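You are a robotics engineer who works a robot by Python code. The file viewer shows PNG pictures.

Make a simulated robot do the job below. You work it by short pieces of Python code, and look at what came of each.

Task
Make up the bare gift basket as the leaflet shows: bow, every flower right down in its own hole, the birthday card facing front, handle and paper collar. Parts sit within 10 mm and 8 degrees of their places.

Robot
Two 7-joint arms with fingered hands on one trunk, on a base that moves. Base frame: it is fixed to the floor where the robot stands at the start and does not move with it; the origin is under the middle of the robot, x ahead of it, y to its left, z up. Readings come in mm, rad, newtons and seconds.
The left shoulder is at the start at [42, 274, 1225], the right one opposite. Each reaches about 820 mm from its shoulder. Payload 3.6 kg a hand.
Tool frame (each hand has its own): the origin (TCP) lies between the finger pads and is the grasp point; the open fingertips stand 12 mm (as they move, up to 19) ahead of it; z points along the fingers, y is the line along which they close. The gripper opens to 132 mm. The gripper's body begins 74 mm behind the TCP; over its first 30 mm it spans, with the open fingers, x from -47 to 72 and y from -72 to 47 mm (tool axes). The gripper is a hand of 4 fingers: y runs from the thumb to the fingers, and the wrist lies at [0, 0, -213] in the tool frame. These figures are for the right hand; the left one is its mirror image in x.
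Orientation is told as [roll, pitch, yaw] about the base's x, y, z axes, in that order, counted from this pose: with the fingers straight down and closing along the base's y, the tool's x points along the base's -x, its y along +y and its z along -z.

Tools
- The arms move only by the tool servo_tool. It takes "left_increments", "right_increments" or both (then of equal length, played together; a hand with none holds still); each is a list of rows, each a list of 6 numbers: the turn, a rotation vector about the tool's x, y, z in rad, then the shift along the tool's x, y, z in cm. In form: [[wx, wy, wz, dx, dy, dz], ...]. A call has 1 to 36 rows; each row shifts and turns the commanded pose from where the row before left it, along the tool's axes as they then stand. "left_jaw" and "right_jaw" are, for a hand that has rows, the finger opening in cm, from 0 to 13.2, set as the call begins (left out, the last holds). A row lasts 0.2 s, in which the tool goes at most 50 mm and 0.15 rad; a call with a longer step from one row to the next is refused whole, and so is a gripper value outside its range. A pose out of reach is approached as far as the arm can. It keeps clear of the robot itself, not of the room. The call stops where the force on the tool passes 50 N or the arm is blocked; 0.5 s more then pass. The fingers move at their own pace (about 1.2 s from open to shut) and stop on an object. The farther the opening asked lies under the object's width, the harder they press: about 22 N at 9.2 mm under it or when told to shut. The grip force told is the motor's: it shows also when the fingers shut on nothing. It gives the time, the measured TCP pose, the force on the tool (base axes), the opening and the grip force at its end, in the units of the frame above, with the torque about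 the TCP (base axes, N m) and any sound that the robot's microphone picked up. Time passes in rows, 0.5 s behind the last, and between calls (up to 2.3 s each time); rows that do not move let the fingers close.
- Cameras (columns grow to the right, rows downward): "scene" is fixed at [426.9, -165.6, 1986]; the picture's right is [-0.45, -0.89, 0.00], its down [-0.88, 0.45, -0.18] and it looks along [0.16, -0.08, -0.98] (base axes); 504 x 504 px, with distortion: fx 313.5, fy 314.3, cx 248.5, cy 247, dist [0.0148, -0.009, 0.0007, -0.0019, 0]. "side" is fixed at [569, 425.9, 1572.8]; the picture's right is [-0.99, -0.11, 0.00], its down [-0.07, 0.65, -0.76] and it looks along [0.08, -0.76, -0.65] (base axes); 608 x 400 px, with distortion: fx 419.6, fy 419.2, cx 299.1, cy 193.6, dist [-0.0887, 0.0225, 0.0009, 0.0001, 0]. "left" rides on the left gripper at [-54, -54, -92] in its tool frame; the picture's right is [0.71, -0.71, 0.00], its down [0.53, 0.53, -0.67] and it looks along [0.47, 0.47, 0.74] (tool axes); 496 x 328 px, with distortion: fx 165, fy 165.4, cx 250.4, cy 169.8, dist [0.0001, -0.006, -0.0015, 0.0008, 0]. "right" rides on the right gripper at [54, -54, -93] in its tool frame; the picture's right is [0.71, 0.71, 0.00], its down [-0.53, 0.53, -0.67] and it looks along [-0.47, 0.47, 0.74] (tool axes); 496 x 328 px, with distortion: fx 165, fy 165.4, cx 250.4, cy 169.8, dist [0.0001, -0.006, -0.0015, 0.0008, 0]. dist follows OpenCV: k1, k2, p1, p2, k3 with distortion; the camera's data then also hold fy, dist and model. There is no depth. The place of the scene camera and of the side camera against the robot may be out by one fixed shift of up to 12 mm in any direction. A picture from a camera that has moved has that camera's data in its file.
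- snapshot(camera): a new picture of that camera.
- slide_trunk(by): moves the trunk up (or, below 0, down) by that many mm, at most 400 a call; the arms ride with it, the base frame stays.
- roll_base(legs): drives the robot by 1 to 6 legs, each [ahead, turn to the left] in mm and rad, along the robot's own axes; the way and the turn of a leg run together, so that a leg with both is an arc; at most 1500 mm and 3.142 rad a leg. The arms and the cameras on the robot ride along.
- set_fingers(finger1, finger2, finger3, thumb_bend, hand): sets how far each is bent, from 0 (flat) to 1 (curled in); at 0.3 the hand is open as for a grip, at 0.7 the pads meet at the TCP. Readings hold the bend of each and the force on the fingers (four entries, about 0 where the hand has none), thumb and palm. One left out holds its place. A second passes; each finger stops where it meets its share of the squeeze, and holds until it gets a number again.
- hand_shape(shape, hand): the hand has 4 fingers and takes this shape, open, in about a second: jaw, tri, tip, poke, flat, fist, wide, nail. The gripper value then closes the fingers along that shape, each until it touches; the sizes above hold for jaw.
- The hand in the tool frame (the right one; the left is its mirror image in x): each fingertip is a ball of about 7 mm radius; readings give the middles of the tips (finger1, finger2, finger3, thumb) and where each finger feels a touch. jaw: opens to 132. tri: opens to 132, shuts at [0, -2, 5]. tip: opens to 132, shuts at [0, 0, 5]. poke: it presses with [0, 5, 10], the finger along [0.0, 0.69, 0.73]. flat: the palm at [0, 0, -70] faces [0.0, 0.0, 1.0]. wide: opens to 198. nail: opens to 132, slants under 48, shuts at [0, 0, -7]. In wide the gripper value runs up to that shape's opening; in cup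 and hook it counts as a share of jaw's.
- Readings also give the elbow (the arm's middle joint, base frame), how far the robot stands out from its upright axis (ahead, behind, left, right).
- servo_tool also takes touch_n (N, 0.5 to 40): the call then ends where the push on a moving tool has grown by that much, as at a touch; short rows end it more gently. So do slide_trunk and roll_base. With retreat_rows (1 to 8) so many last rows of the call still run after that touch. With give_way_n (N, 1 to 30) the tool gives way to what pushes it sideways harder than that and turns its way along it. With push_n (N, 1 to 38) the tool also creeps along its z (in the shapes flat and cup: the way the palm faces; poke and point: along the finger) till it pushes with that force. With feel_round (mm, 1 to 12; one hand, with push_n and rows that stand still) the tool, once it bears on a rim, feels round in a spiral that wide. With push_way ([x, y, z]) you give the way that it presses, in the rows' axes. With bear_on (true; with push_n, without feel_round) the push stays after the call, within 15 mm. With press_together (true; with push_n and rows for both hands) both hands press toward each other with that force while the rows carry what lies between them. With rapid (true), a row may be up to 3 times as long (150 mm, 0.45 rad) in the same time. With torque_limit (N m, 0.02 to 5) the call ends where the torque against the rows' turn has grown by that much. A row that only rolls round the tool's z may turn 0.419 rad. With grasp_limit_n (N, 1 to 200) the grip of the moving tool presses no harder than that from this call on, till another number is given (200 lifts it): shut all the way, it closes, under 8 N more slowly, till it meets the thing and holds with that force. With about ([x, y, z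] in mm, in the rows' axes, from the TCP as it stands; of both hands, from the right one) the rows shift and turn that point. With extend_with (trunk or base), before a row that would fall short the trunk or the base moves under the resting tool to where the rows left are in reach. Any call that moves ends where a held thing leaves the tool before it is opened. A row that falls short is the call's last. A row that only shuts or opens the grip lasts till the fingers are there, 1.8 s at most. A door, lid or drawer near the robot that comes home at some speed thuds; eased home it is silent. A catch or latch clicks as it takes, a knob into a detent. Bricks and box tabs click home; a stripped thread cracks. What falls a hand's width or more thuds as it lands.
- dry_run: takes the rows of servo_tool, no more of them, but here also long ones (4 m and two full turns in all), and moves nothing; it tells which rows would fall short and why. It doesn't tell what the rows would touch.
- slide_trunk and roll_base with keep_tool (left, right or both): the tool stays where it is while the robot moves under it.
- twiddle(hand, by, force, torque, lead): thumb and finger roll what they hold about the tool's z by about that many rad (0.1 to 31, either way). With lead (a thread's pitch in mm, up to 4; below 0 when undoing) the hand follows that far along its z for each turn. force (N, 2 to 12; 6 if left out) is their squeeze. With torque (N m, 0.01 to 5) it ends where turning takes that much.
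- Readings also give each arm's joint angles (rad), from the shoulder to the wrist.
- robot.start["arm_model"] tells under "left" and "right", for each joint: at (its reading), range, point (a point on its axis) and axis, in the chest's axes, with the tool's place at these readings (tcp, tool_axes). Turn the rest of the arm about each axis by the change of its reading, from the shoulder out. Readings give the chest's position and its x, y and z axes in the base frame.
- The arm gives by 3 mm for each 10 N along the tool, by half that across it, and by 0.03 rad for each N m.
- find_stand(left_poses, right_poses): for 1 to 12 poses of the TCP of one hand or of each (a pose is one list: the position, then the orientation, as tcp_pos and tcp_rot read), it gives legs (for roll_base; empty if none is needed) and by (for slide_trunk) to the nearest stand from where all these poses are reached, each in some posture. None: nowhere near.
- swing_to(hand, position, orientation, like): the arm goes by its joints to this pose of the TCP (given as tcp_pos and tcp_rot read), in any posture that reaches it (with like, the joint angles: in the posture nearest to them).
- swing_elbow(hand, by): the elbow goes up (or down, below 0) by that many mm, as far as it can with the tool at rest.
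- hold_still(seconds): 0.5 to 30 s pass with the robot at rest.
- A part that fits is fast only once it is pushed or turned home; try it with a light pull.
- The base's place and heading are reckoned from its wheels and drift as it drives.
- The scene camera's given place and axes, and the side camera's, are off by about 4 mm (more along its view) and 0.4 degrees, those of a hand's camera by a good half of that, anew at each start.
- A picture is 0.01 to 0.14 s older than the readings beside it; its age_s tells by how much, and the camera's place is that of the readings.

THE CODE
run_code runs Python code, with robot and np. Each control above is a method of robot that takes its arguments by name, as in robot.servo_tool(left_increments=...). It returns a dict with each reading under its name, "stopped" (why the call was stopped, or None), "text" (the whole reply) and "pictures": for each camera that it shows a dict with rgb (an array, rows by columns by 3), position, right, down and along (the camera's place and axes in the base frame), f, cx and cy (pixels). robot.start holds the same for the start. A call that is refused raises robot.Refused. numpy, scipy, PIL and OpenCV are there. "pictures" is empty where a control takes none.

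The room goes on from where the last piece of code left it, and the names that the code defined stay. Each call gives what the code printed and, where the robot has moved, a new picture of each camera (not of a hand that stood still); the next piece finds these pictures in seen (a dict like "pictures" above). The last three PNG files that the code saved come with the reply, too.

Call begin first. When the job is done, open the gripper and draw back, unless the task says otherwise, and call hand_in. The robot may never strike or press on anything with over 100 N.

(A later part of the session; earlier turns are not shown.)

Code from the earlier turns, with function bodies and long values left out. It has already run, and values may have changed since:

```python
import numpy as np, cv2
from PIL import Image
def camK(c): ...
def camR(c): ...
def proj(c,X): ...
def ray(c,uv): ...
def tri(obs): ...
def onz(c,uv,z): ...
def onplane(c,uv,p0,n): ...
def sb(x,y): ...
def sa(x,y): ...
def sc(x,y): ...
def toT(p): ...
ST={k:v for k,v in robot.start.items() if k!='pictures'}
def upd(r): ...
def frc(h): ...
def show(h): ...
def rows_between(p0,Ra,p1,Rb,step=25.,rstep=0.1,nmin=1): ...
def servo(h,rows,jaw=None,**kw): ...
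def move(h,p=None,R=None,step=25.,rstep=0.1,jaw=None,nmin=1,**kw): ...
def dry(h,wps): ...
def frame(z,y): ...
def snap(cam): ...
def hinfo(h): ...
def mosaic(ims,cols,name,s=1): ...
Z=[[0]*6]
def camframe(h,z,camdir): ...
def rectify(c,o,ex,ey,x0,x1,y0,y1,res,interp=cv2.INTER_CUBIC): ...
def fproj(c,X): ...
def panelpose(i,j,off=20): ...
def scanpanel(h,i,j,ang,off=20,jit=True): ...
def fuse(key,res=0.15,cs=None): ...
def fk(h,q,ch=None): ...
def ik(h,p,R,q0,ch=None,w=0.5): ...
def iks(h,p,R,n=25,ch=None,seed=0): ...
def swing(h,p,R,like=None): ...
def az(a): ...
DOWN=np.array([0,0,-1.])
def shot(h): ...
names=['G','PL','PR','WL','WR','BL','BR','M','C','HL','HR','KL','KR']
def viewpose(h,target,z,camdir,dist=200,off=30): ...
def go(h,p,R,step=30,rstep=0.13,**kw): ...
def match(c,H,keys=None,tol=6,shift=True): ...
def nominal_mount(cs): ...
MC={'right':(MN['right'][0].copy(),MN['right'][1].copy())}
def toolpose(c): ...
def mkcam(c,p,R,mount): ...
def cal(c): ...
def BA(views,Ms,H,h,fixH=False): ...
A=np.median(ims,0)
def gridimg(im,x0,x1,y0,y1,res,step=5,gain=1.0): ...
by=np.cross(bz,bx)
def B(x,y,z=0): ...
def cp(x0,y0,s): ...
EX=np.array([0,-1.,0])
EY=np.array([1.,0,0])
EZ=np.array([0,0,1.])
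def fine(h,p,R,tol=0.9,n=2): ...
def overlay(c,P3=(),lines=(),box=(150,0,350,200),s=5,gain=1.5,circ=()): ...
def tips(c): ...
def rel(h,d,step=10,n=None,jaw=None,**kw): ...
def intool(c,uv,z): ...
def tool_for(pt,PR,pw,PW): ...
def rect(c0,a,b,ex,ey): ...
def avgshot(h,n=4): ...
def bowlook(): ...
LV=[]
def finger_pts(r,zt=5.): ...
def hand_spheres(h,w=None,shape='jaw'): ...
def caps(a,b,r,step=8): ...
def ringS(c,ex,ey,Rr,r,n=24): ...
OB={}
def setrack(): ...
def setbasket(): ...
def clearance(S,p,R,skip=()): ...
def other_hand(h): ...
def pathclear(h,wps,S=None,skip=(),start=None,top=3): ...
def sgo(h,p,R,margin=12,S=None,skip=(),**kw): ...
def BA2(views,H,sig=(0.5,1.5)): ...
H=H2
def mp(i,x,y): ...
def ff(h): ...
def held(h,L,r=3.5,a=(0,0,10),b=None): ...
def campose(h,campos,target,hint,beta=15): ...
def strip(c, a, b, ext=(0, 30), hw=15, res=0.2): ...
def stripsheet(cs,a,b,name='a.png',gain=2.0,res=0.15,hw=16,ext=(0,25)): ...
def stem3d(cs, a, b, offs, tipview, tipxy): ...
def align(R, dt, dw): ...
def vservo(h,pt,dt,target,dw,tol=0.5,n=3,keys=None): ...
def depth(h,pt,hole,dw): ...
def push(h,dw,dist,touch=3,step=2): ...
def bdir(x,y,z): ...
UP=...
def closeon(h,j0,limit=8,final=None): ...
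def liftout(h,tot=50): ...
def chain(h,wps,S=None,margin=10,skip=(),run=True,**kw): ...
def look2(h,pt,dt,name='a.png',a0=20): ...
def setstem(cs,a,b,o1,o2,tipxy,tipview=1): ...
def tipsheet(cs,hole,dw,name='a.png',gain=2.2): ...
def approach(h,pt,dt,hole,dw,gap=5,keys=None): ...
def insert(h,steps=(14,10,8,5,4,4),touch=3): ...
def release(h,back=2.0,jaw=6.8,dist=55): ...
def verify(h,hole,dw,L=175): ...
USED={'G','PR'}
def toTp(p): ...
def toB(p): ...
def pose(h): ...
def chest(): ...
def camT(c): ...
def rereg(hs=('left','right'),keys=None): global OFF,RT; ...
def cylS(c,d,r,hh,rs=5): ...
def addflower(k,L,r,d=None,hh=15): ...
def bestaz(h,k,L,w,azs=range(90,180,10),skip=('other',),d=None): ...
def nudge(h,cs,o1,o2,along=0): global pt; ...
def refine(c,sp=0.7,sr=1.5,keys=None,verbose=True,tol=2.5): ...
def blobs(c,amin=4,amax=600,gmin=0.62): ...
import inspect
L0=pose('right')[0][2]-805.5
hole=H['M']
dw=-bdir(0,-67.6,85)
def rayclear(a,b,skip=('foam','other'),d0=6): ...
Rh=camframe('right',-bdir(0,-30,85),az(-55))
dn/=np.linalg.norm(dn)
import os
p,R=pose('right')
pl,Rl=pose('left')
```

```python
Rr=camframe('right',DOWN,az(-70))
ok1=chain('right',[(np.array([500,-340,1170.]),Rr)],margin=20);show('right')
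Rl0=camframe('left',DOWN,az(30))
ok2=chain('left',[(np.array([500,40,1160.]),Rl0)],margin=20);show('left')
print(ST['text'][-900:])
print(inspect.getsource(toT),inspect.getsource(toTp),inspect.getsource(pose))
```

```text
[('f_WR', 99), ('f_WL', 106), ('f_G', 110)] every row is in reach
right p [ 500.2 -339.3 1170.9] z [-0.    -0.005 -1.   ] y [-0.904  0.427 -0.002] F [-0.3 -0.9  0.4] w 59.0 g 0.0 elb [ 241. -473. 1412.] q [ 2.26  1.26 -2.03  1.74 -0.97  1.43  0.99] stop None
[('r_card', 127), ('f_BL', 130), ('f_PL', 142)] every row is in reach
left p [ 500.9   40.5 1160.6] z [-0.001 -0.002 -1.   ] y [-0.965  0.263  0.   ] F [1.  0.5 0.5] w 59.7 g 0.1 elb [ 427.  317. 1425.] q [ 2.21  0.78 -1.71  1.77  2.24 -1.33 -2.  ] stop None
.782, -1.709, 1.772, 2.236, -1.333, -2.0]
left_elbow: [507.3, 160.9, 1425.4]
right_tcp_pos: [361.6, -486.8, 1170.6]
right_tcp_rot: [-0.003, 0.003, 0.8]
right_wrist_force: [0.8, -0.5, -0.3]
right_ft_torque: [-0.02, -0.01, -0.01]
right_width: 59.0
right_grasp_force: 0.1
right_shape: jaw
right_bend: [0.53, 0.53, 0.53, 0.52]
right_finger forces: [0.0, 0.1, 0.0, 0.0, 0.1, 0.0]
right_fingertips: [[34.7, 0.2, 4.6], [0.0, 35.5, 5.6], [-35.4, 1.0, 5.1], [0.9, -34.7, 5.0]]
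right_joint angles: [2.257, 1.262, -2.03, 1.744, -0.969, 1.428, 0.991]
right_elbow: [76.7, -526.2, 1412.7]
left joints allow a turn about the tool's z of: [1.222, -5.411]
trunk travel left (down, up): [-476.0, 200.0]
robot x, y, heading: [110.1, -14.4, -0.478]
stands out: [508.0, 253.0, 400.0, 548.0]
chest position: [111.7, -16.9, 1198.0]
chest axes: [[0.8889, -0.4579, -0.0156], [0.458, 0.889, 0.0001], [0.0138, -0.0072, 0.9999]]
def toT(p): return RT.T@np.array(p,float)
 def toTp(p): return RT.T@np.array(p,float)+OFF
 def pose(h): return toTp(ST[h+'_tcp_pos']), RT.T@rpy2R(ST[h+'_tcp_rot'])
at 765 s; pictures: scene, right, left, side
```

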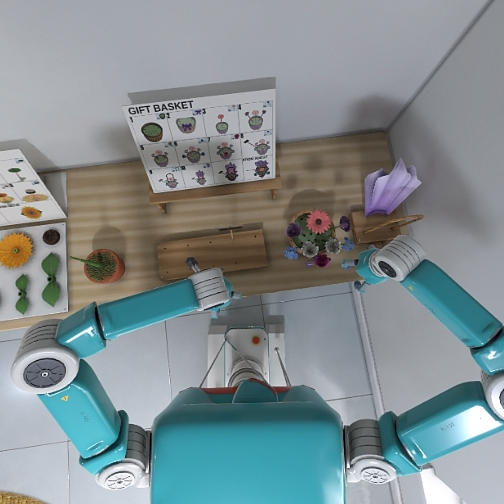

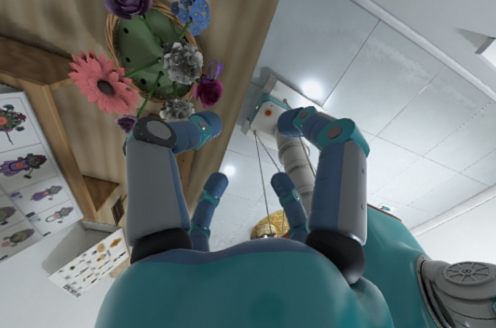

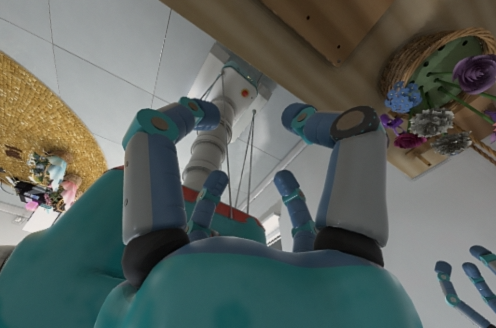

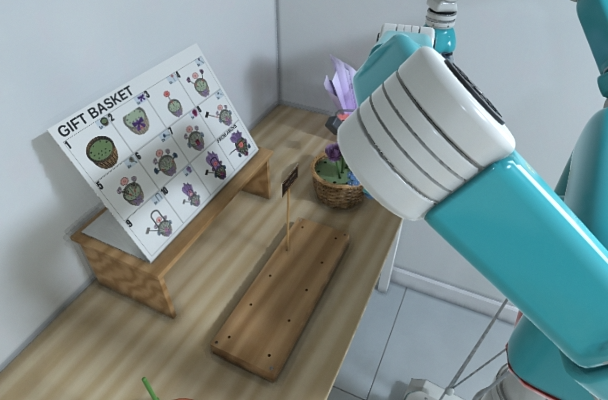

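```python
r=upd(robot.roll_base(legs=[[100,0]]));print(r['stopped'],chest()[0]);show('right');show('left')
rereg(('right',))
c=cal(shot('right'))
Image.fromarray(overlay(c,[H[k] for k in names if k not in USED],box=(100,0,400,200),s=4)).save('a.png')
```

```text
None [ 210.255    9.533 1198.2  ]
right p [ 599.9 -353.5 1171.4] z [ 0.    -0.007 -1.   ] y [-0.904  0.427 -0.003] F [-1.  -0.   0.3] w 59.0 g 0.1 elb [ 342. -487. 1411.] q [ 2.26  1.26 -2.03  1.74 -0.97  1.43  0.99] stop None
left p [ 597.8   25.  1160.5] z [-0.001 -0.002 -1.   ] y [-0.964  0.265 -0.   ] F [-0.1  0.4 -0.7] w 59.7 g 0.1 elb [ 529.  301. 1422.] q [ 2.21  0.78 -1.71  1.77  2.23 -1.33 -2.  ] stop None
[['KL', 'KR']]
shift mm,mrad [ 0.6 -0.   5.7] rest [ 0.  -0.   0.1  0.1 -0.1  0.1] cost 0.6
at 767 s; pictures: scene, right, left, side, a.png
```

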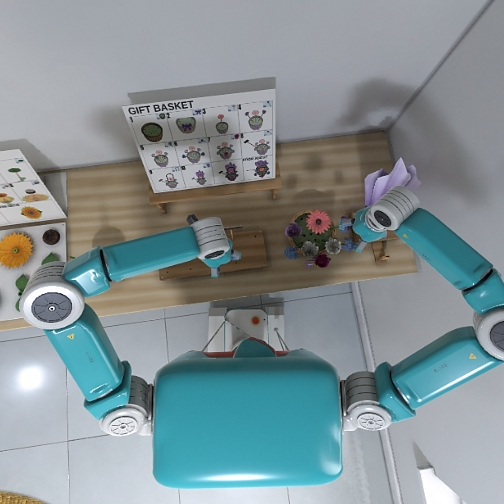

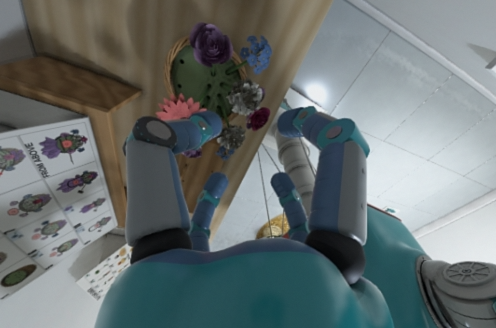

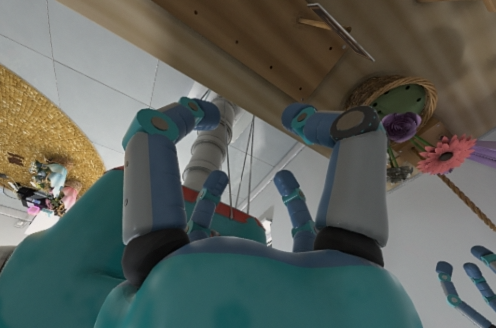

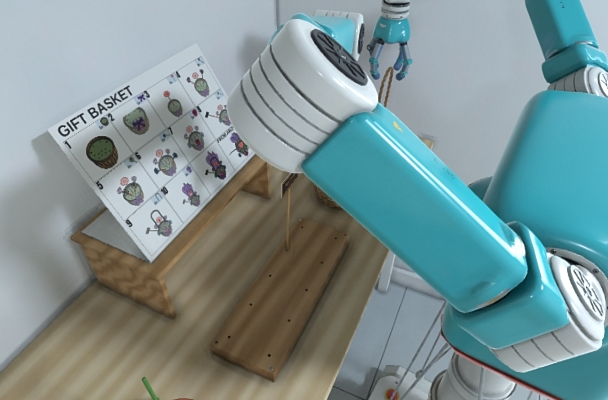

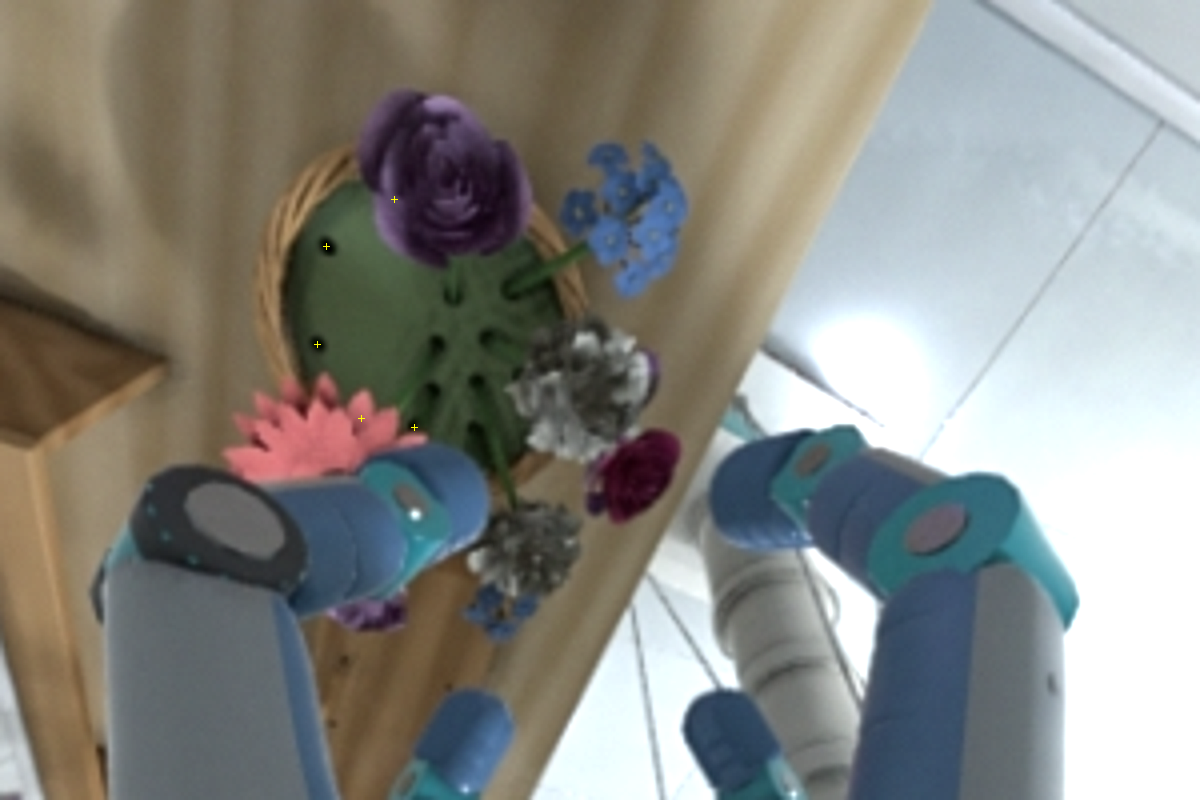

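```python
O=OB['leaf'];print(O.min(0),O.max(0),len(O))
for k in ('handle','collar','r_card'):print(k,OB[k].min(0).round(),OB[k].max(0).round())
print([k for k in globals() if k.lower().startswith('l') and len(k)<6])
sc=snap('scene');sd=snap('side')
Image.fromarray(sc['rgb']).crop((110,70,300,220)).resize((1140,900),Image.BICUBIC).save('a.png')
Image.fromarray(sd['rgb']).crop((40,30,290,280)).resize((1000,1000),Image.BICUBIC).save('b.png')
```

```text
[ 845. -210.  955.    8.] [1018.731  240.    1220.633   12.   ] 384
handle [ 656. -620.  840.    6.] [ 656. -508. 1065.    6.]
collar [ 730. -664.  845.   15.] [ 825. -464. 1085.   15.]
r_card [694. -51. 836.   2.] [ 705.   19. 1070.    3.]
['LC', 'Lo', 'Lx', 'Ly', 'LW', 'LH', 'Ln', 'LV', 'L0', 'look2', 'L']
at 767 s; pictures: a.png, b.png
```

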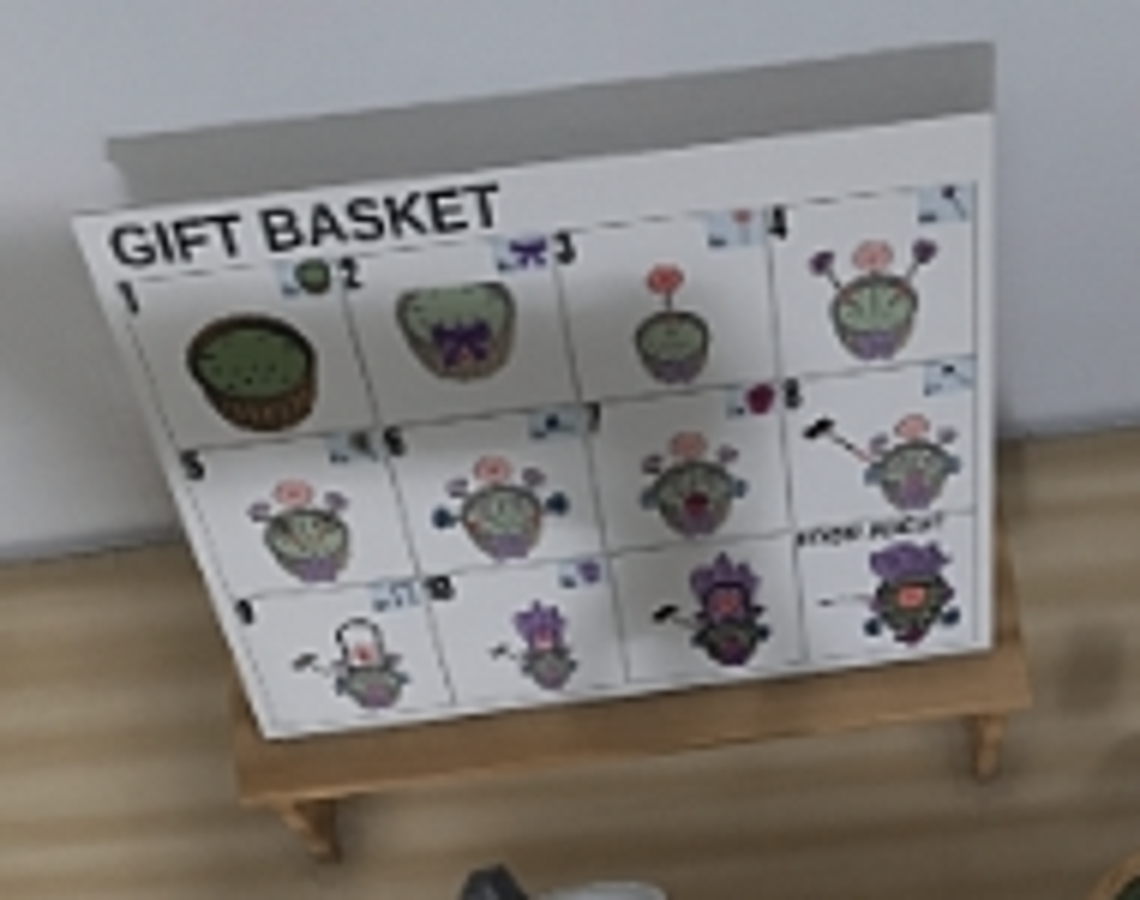

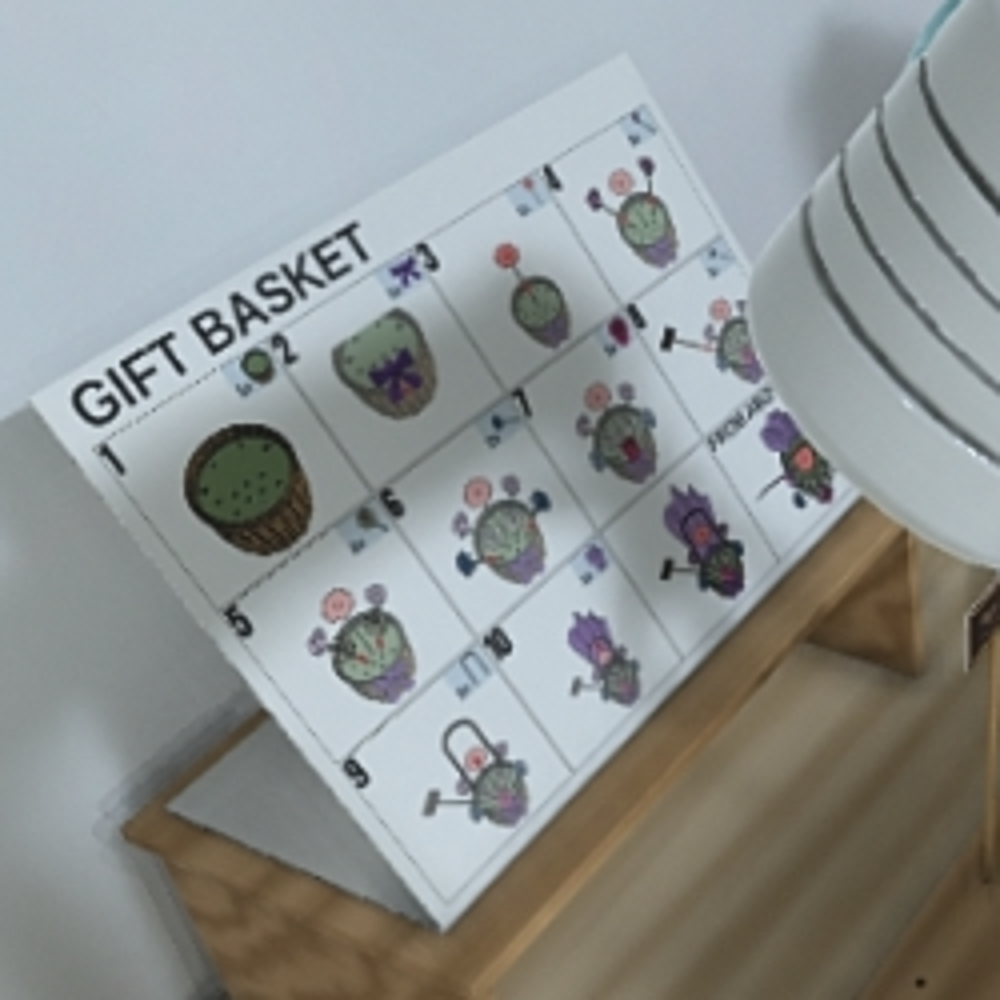

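```python
CV=[]
for P_,a_,z_ in [((694,-16,1120),90,DOWN),((680,-10,1105),135,DOWN),((640,-16,1085),180,(0.25,0,-1))]:
    R_=camframe('left',z_,az(a_))
    ok=chain('left',[(np.array(P_,float),R_)],margin=10)
    if not ok:break
    CV.append(cal(avgshot('left',2)))
show('left')
K=[np.array(k,float) for k in [(694,20.5,1070),(694,-52.5,1070),(694,-52.5,1035),(694,20.5,1035)]]
mosaic([overlay(c,K+[np.array([705,-16,836.])],box=(130,0,370,230),s=3,gain=1.6) for c in CV],2,'a.png')
```

```text
[('r_card', 42), ('f_PL', 178), ('leaf', 183)] every row is in reach
[('r_card', 25), ('f_PL', 165), ('leaf', 174)] every row is in reach
[('r_card', 15), ('f_PL', 161), ('f_BL', 173)] every row is in reach
left p [ 640.3  -15.7 1085.2] z [ 0.244 -0.001 -0.97 ] y [ 0.684 -0.709  0.172] F [-0.1  0.4  0.3] w 59.7 g 0.1 elb [ 483.  202. 1461.] q [ 2.46  0.46 -2.19  1.77  2.28 -0.8   0.61] stop None
at 774 s; pictures: scene, left, side, a.png
```

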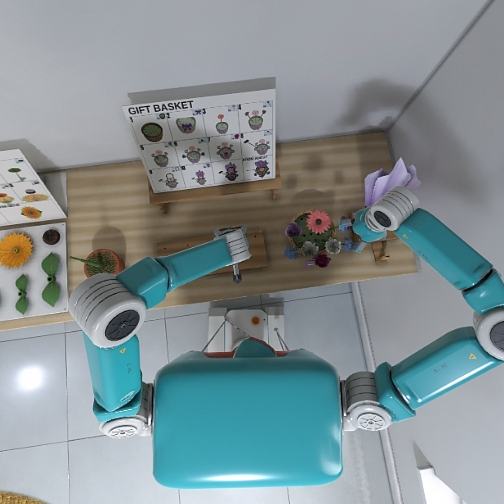

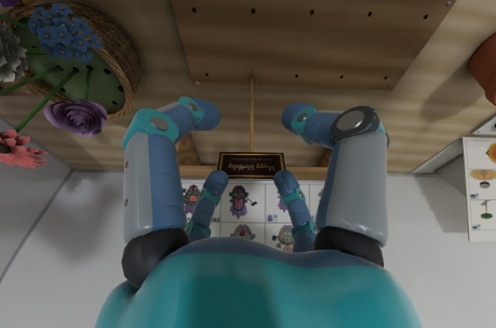

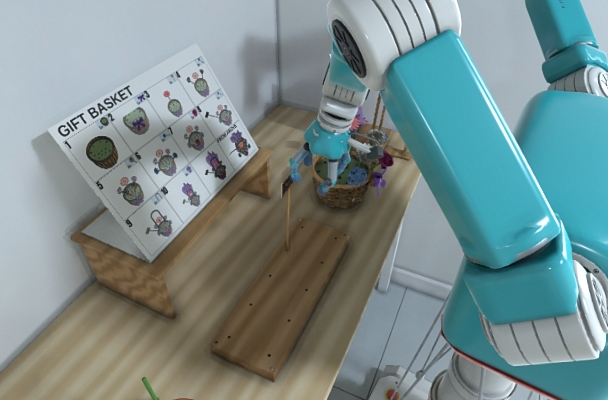

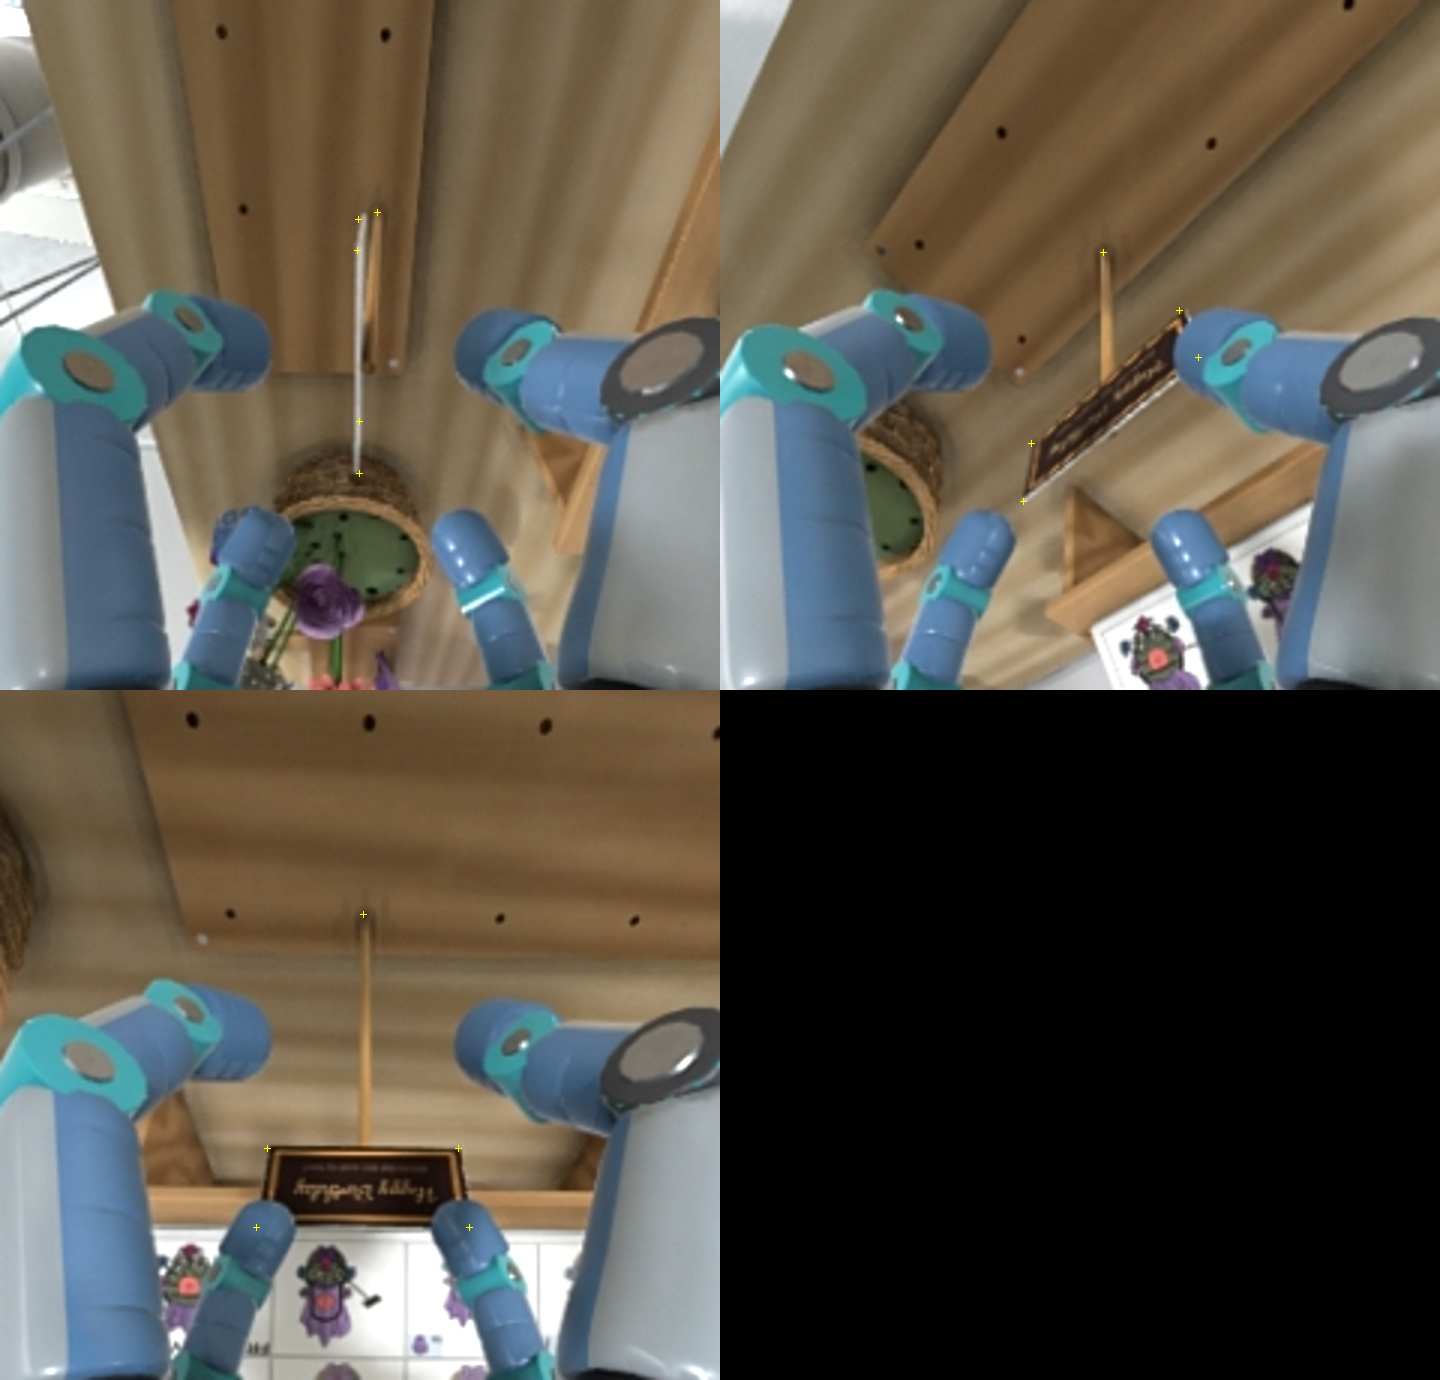

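```python
ims=[gridimg(rectify(c,[694.7,0,0],EX,EZ,-30,62,1015,1080,0.14),-30,62,1015,1080,0.14,10,1.8) for c in CV[1:]]
ims.append(gridimg(rectify(CV[0],[0,0,1070],EX,EY,-30,62,675,715,0.14),-30,62,675,715,0.14,10,1.3))
ims.append(gridimg(rectify(CV[0],[0,-16,0],EY,EZ,670,730,990,1080,0.2),670,730,990,1080,0.2,10,1.5))
mosaic(ims,2,'a.png')
hole=H['C'];uC=bdir(*UP['C']);dw=-uC
nC=-by-uC*(-by@uC);nC/=np.linalg.norm(nC);print(hole,uC,nC)
wC=np.cross(uC,nC);print('w',wC)
for nm,cd in dict(front=nC,back=-nC,w=wC,mw=-wC).items():
    R=camframe('left',dw,cd);P=hole-dw*6-R[:,2]*253
    cam=P+R@MC['left'][0]
    print(nm,P.round(),cam.round(),rayclear(hole,cam),rayclear(hole,hole+uC*200))
    print('   ',dry('left',[(P-dw*30+[0,0,10],R),(P+dw*54,R)])['text'][:200])
```

```text
[ 678.254 -250.537  877.701] [0.072 0.662 0.746] [-0.997  0.062  0.041]
w [-0.019 -0.747  0.665]
front [ 697.  -79. 1071.] [ 633.  -13. 1143.] [('rim', 3.1), ('f_PL', 21.7)] [('rim', 3.7), ('f_PL', 22.0)]
    every row is in reach
left fingertips at the last pose, as now bent (base frame): [[584.0, -349.0, 1045.0], [632.0, -370.0, 1043.0], [645.0, -333.0, 1008.0], [598.0, -313.0, 1011.0]]
back [ 697.  -79. 1071.] [ 774.  -22. 1137.] [('rim', 2.6), ('f_PL', 22.3)] [('rim', 3.7), ('f_PL', 22.0)]
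    every row is in reach
left fingertips at the last pose, as now bent (base frame): [[646.0, -333.0, 1008.0], [598.0, -313.0, 1010.0], [584.0, -349.0, 1044.0], [632.0, -368.0, 1043.0]]
w [ 697.  -79. 1071.] [ 702.  -71. 1188.] [('rim', 8.8), ('f_PL', 10.9)] [('rim', 3.7), ('f_PL', 22.0)]
    every row is in reach
left fingertips at the last pose, as now bent (base frame): [[632.0, -370.0, 1043.0], [646.0, -333.0, 1008.0], [598.0, -314.0, 1011.0], [585.0, -348.0, 1045.0]]
mw [ 697.  -79. 1071.] [ 705.   36. 1093.] [('rim', -1.4), ('r_card', -0.3)] [('rim', 3.7), ('f_PL', 22.0)]
    every row is in reach
left fingertips at the last pose, as now bent (base frame): [[598.0, -313.0, 1010.0], [584.0, -349.0, 1045.0], [631.0, -369.0, 1042.0], [645.0, -333.0, 1009.0]]
at 774 s; pictures: scene, side, a.png
```

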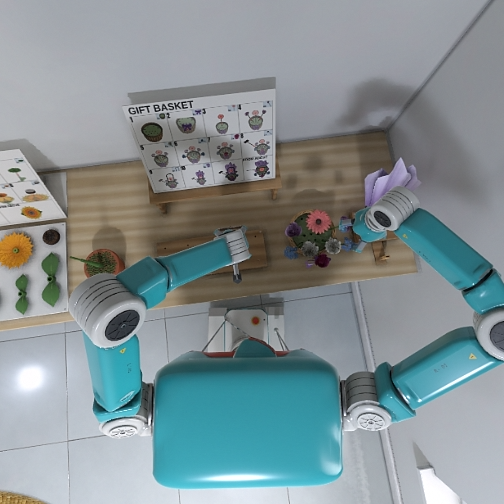

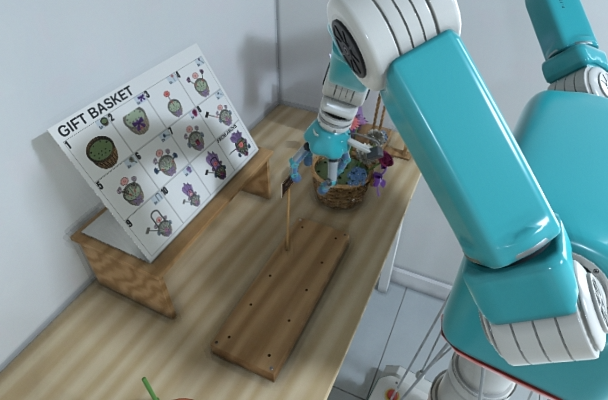

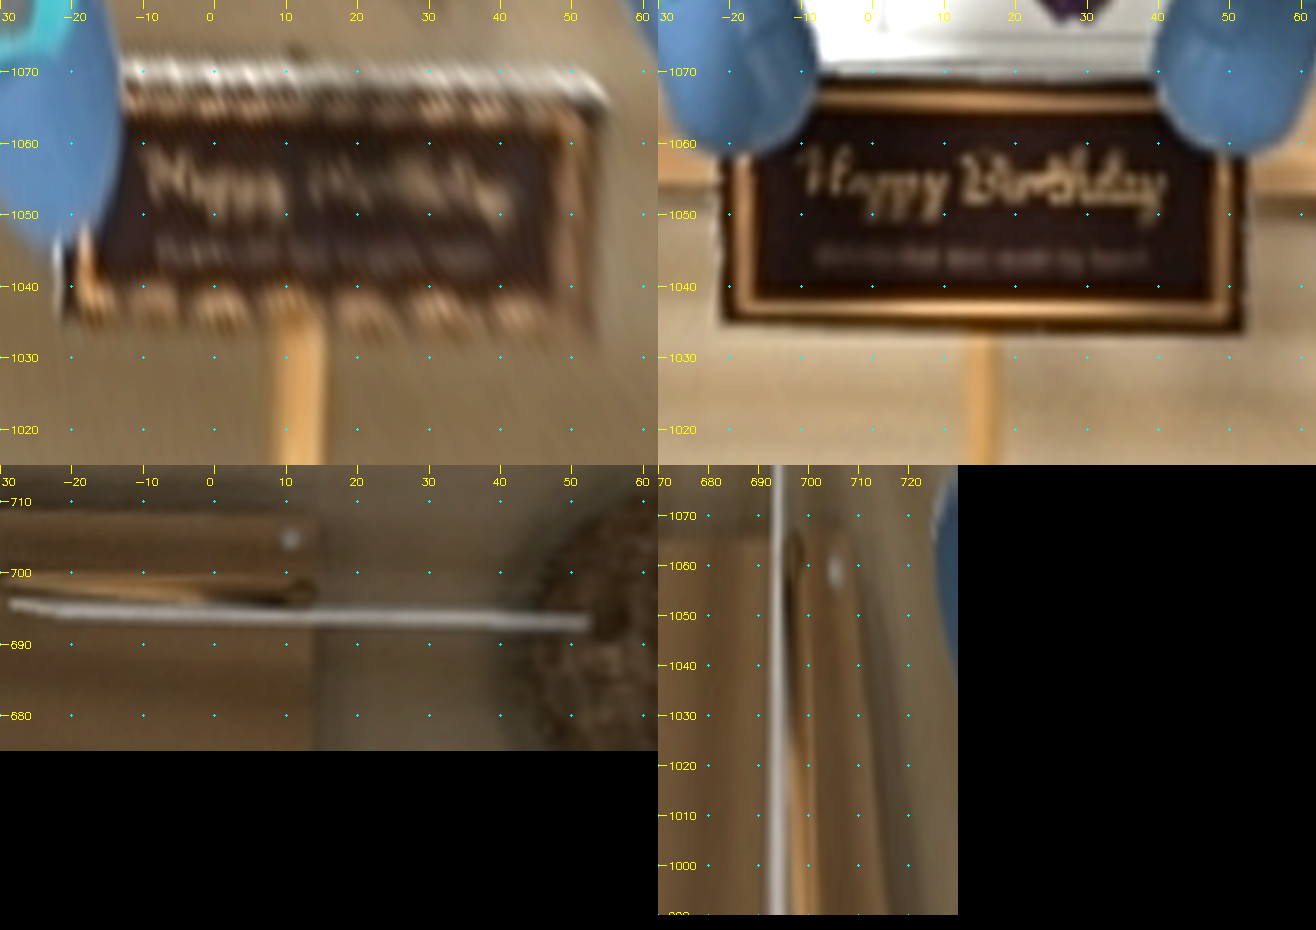

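```python
zc=np.array([0.03,0.005,-1.]);zc/=np.linalg.norm(zc)
Rc=camframe('left',zc,az(-91))
Pc=np.array([695.0,-15.6,1057.])
Rm_=camframe('left',zc,az(225))
ok=chain('left',[(np.array([655,-16,1115.]),pose('left')[1]),(Pc-zc*55,Rm_),(Pc-zc*50,Rc)],margin=10);show('left')
if ok:
    servo('left',Z*3,4.0)
    p,R=pose('left');r=move('left',Pc-zc*22,Rc,step=10)
    c=cal(avgshot('left',2));p,R=pose('left');show('left')
    Image.fromarray(overlay(c,[Pc+zc*5,Pc+zc*100,p+R@[0,0,5]],box=(150,20,350,230),s=4,gain=1.5)).save('a.png')
```

```text
[('r_card', 26), ('f_PL', 165), ('leaf', 171)] every row is in reach
left p [ 692.3  -15.7 1107.4] z [ 0.038  0.006 -0.999] y [0.716 0.697 0.031] F [-0.6 -0.3  0. ] w 59.7 g 0.1 elb [ 533.  211. 1412.] q [ 2.24  0.48 -2.07  1.36  2.43 -1.16  1.84] stop None
left p [ 694.1  -15.4 1077.1] z [ 0.028  0.007 -1.   ] y [0.719 0.694 0.025] F [-0.3 -0.1  0.1] w 40.7 g 0.0 elb [ 542.  209. 1395.] q [ 2.19  0.46 -2.08  1.37  2.4  -1.12  1.84] stop None
at 781 s; pictures: scene, left, side, a.png
```

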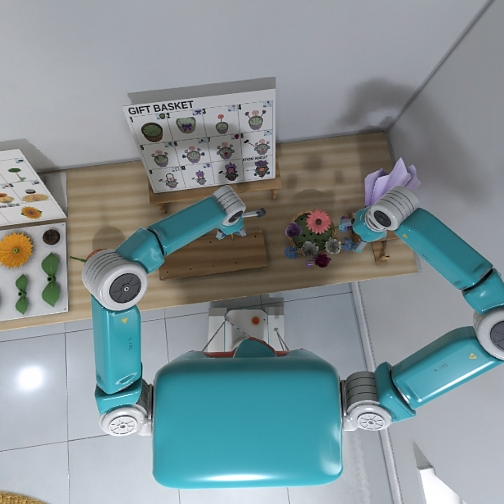

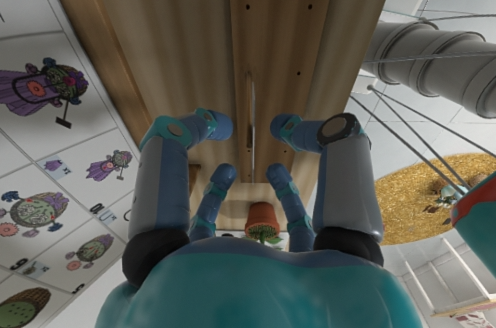

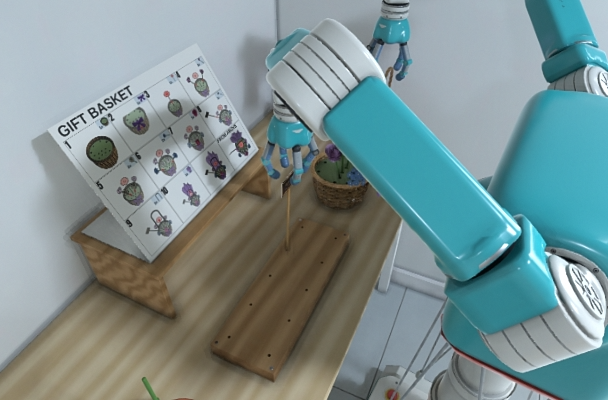

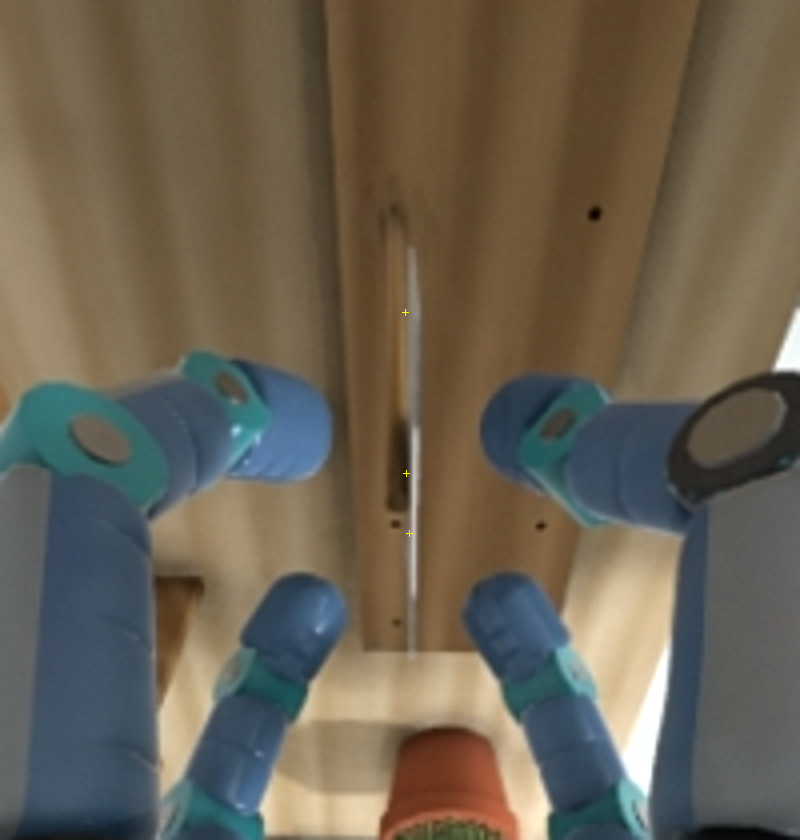

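```python
r=rel('left',Pc+[-0.6,0,0]-pose('left')[0],step=5,touch_n=2);show('left')
for j in (2.6,1.8,1.3):
    servo('left',Z*2,j,grasp_limit_n=7);print(j,ST['left_width'],ff('left'))
closeon('left',0.9,limit=7,final=0)
show('left');print(ST['left_fingertips'])
c=cal(avgshot('left',2));p,R=pose('left')
Image.fromarray(overlay(c,[p+R@[0,0,5],p+R@[0,0,100],p+R@[0,0,221]],box=(150,20,350,230),s=4,gain=1.5)).save('a.png')
```

```text
left p [ 695.8  -15.7 1056.5] z [ 0.028  0.009 -1.   ] y [0.719 0.694 0.026] F [0.2 0.6 0.3] w 40.7 g 0.1 elb [ 545.  205. 1387.] q [ 2.16  0.45 -2.09  1.38  2.38 -1.08  1.86] stop None
2.6 25.5 [0.0, 0.0, 0.0, 0.1]
1.8 19.4 [0.0, 0.0, 0.0, 0.1]
1.3 12.2 [0.0, 0.0, 0.0, 0.0]
0.9 8.4 [1.6, 1.5, 1.0, 0.7] [[-3.4, 2.2, 4.0], [-2.2, 4.2, 3.9], [5.0, 4.3, 3.6], [-3.9, -6.3, 4.5]] [ 0.6  0.1 -0.5]
hold 7.6 [6.2, 5.9, 4.6, 3.8] [[-3.2, 2.3, 4.9], [-0.6, 4.1, 4.0], [3.8, 2.5, 3.6], [-2.2, -3.8, 3.5]] [ 0.1  0.6 -0.3]
left p [ 695.8  -15.7 1056.7] z [ 0.028  0.009 -1.   ] y [0.719 0.694 0.026] F [ 0.1  0.6 -0.3] w 7.6 g 6.9 elb [ 545.  205. 1387.] q [ 2.16  0.45 -2.09  1.38  2.38 -1.08  1.86] stop None
[[-8.2, -0.2, 5.2], [0.0, 8.5, 3.8], [7.4, 0.6, 4.4], [-0.3, -8.7, 4.3]]
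at 788 s; pictures: scene, left, side, a.png
```

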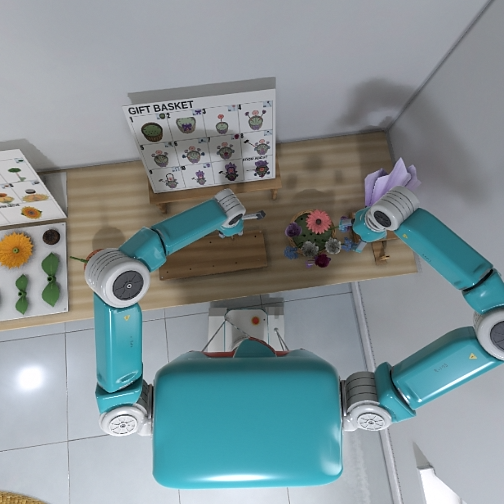

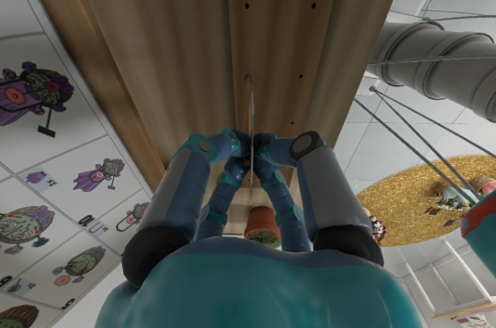

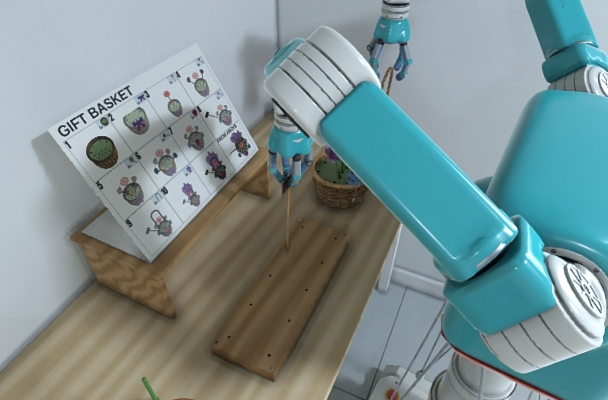

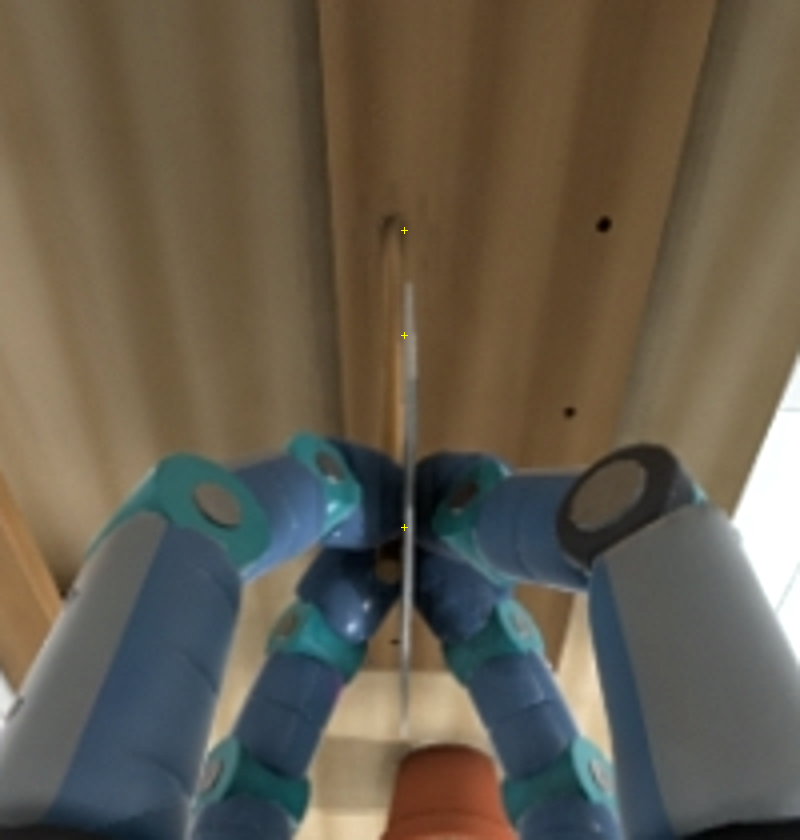

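```python
servo('left',Z*4,0,grasp_limit_n=12);print(ST['left_width'],ff('left'))
L0=(pose('left')[0][2]-805.5);print(L0)
for d in (10,14,16,30):
    r=rel('left',-zc*d,step=5,touch_n=6);print(pose('left')[0].round(1),frc('left').round(1),ff('left'),ST['left_width'])
    if r['stopped']:break
c=cal(avgshot('left',2));p,R=pose('left')
Image.fromarray(overlay(c,[p+R@[0,0,5],p+R@[0,0,100],p+R@[0,0,L0]],box=(150,20,350,230),s=4,gain=1.5)).save('a.png')
```

```text
7.6 [11.5, 11.0, 9.1, 7.8]
251.19999999999982
[ 695.3  -16.2 1070.6] [-0.3 -0.2  0.4] [11.8, 11.4, 9.0, 8.3] 7.6
[ 695.2  -16.8 1081.6] [ 0.5  0.5 -0.3] [12.2, 11.8, 9.7, 7.7] 7.2
[ 693.7  -16.8 1099.4] [ 0.7  0.2 -0.1] [12.5, 12.1, 9.7, 7.9] 7.6
[ 694.2  -16.1 1128.8] [-0.8 -0.1  0.5] [12.7, 12.1, 9.6, 6.8] 7.3
at 794 s; pictures: scene, left, side, a.png
```

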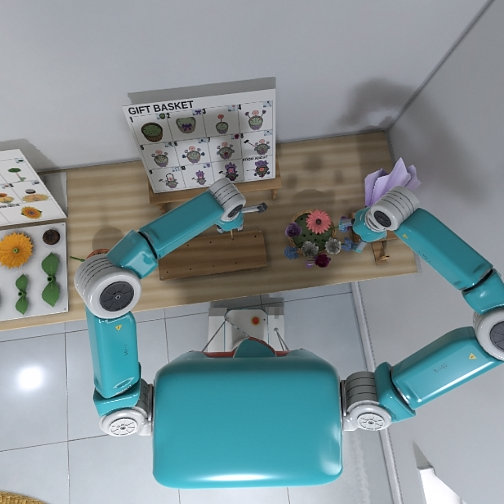

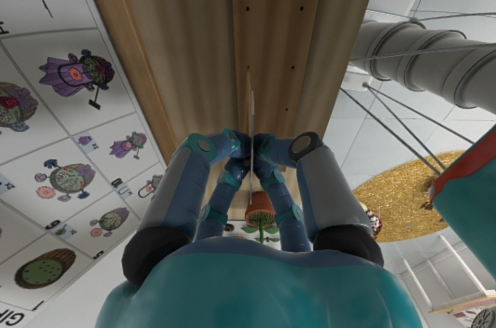

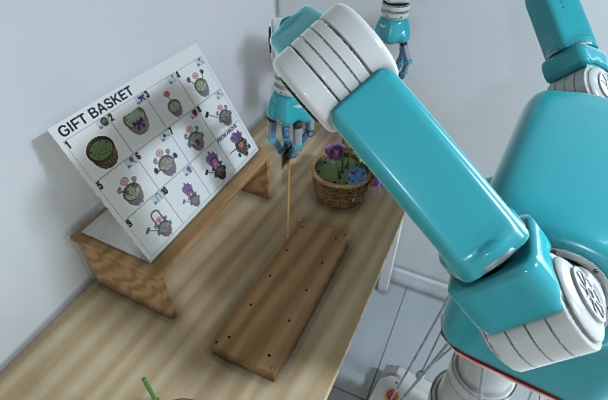

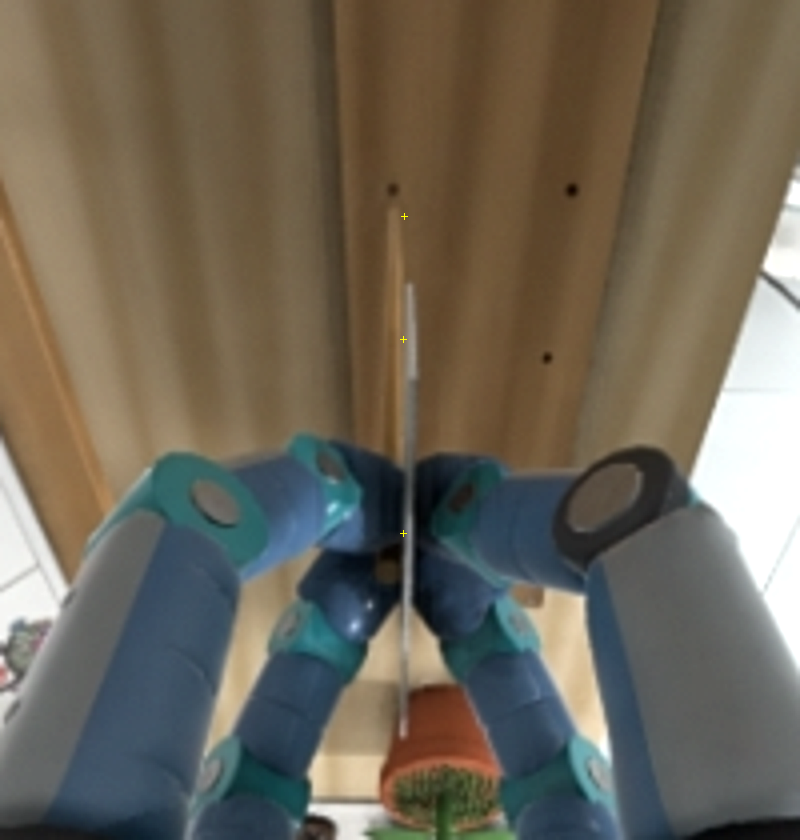

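```python
OB.pop('r_card')
pt=np.array([0,0,L0]);dt=np.array([0,0,1.])
RCd=camframe('left',dw,wC)
S=held('left',L0)
Ph=hole-dw*55+[0,0,5]-RCd@pt;print(Ph)
p,R=pose('left')
wps=[(np.array([694,10,1150.]),R),(Ph-dw*45,RCd),(Ph,RCd)]
ok=chain('left',wps,S,margin=8,step=15,rstep=0.06);print(ok);show('left');print(ff('left'))
other_hand('right')
res=[]
for x in list(range(480,600,30))+list(range(760,840,25)):
  for y in (-340,-310,-280,-250,-220,-190):
    for z in range(980,1160,30):
        cp0=np.array([x,y,z],float);rc=min(rayclear(hole,cp0)[0][1],rayclear(hole+uC*25,cp0)[0][1]);v=cp0-hole;v/=np.linalg.norm(v)
        ww=abs(v@wC);nn=abs(v@nC)
        if rc>5 and nn>ww*0.8:res.append((x,y,z,rc,round(np.degrees(np.arctan2(nn,ww)))))
print(res)
```

```text
[ 700.273  -47.81  1111.12 ]
[('rim', 22), ('f_PL', 25), ('table', 41)] every row is in reach
True
left p [ 699.7  -47.9 1110.1] z [-0.069 -0.665 -0.744] y [ 0.717  0.485 -0.5  ] F [ 0.5 -0.2  0.1] w 6.9 g 12.1 elb [ 575.  341. 1328.] q [ 1.83  0.83 -1.67  1.57  2.45 -0.75  1.63] stop None
[12.9, 12.9, 8.6, 6.2]
[(480, -250, 1010, 5.3, 66), (480, -250, 1040, 5.8, 61), (510, -250, 1010, 5.7, 62), (540, -250, 980, 5.7, 64), (540, -190, 1130, 5.7, 51), (570, -220, 1040, 5.6, 53), (570, -220, 1070, 6.1, 48), (570, -220, 1100, 6.3, 43), (570, -220, 1130, 6.4, 39), (570, -190, 1100, 5.7, 49), (570, -190, 1130, 5.9, 44), (760, -280, 980, 7.0, 42), (760, -250, 980, 6.0, 49), (760, -250, 1010, 6.4, 41), (760, -220, 1010, 5.5, 49), (760, -220, 1040, 5.9, 41), (760, -190, 1040, 5.1, 49), (760, -190, 1070, 5.5, 41), (785, -340, 980, 7.7, 39), (785, -310, 980, 7.1, 44), (785, -310, 1010, 7.3, 39), (785, -280, 980, 6.4, 50), (785, -280, 1010, 6.7, 44), (785, -250, 980, 5.5, 57), (785, -250, 1010, 5.9, 50), (785, -250, 1040, 6.2, 43),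 (785, -220, 1010, 5.1, 58), (785, -220, 1040, 5.5, 50), (785, -220, 1070, 5.8, 43), (785, -190, 1070, 5.2, 50), (785, -190, 1100, 5.5, 43), (810, -340, 980, 7.2, 45), (810, -340, 1010, 7.4, 41), (810, -310, 980, 6.6, 50), (810, -310, 1010, 6.9, 45), (810, -310, 1040, 7.0, 41), (810, -280, 980, 5.9, 56), (810, -280, 1010, 6.2, 50), (810, -280, 1040, 6.5, 45), (810, -280, 1070, 6.7, 40), (810, -250, 980, 5.1, 63), (810, -250, 1010, 5.5, 56), (810, -250, 1040, 5.9, 50), (810, -250, 1070, 6.1, 45), (810, -250, 1100, 6.3, 40), (810, -220, 1040, 5.2, 56), (810, -220, 1070, 5.5, 50), (810, -220, 1100, 5.8, 45), (810, -220, 1130, 6.0, 40), (810, -190, 1100, 5.3, 50), (810, -190, 1130, 5.6, 44), (835, -340, 980, 6.8, 50), (835, -340, 1010, 7.0, 46), (835, -340, 1040, 7.1, 42), (835, -340, 1070, 7.2, 39), (835, -310, 980, 6.2, 55), (835, -310, 1010, 6.5, 50), (835, -310, 1040, 6.7, 46), (835, -310, 1070, 6.8, 42), (835, -280, 980, 5.5, 61), (835, -280, 1010, 5.9, 55), (835, -280, 1040, 6.1, 50), (835, -280, 1070, 6.3, 46), (835, -280, 1100, 6.5, 42), (835, -250, 1010, 5.2, 61), (835, -250, 1040, 5.5, 55), (835, -250, 1070, 5.8, 50), (835, -250, 1100, 6.1, 46), (835, -250, 1130, 6.2, 42), (835, -220, 1070, 5.3, 55), (835, -220, 1100, 5.6, 50), (835, -220, 1130, 5.8, 45), (835, -190, 1130, 5.3, 50)]
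at 799 s; pictures: scene, left, side
```

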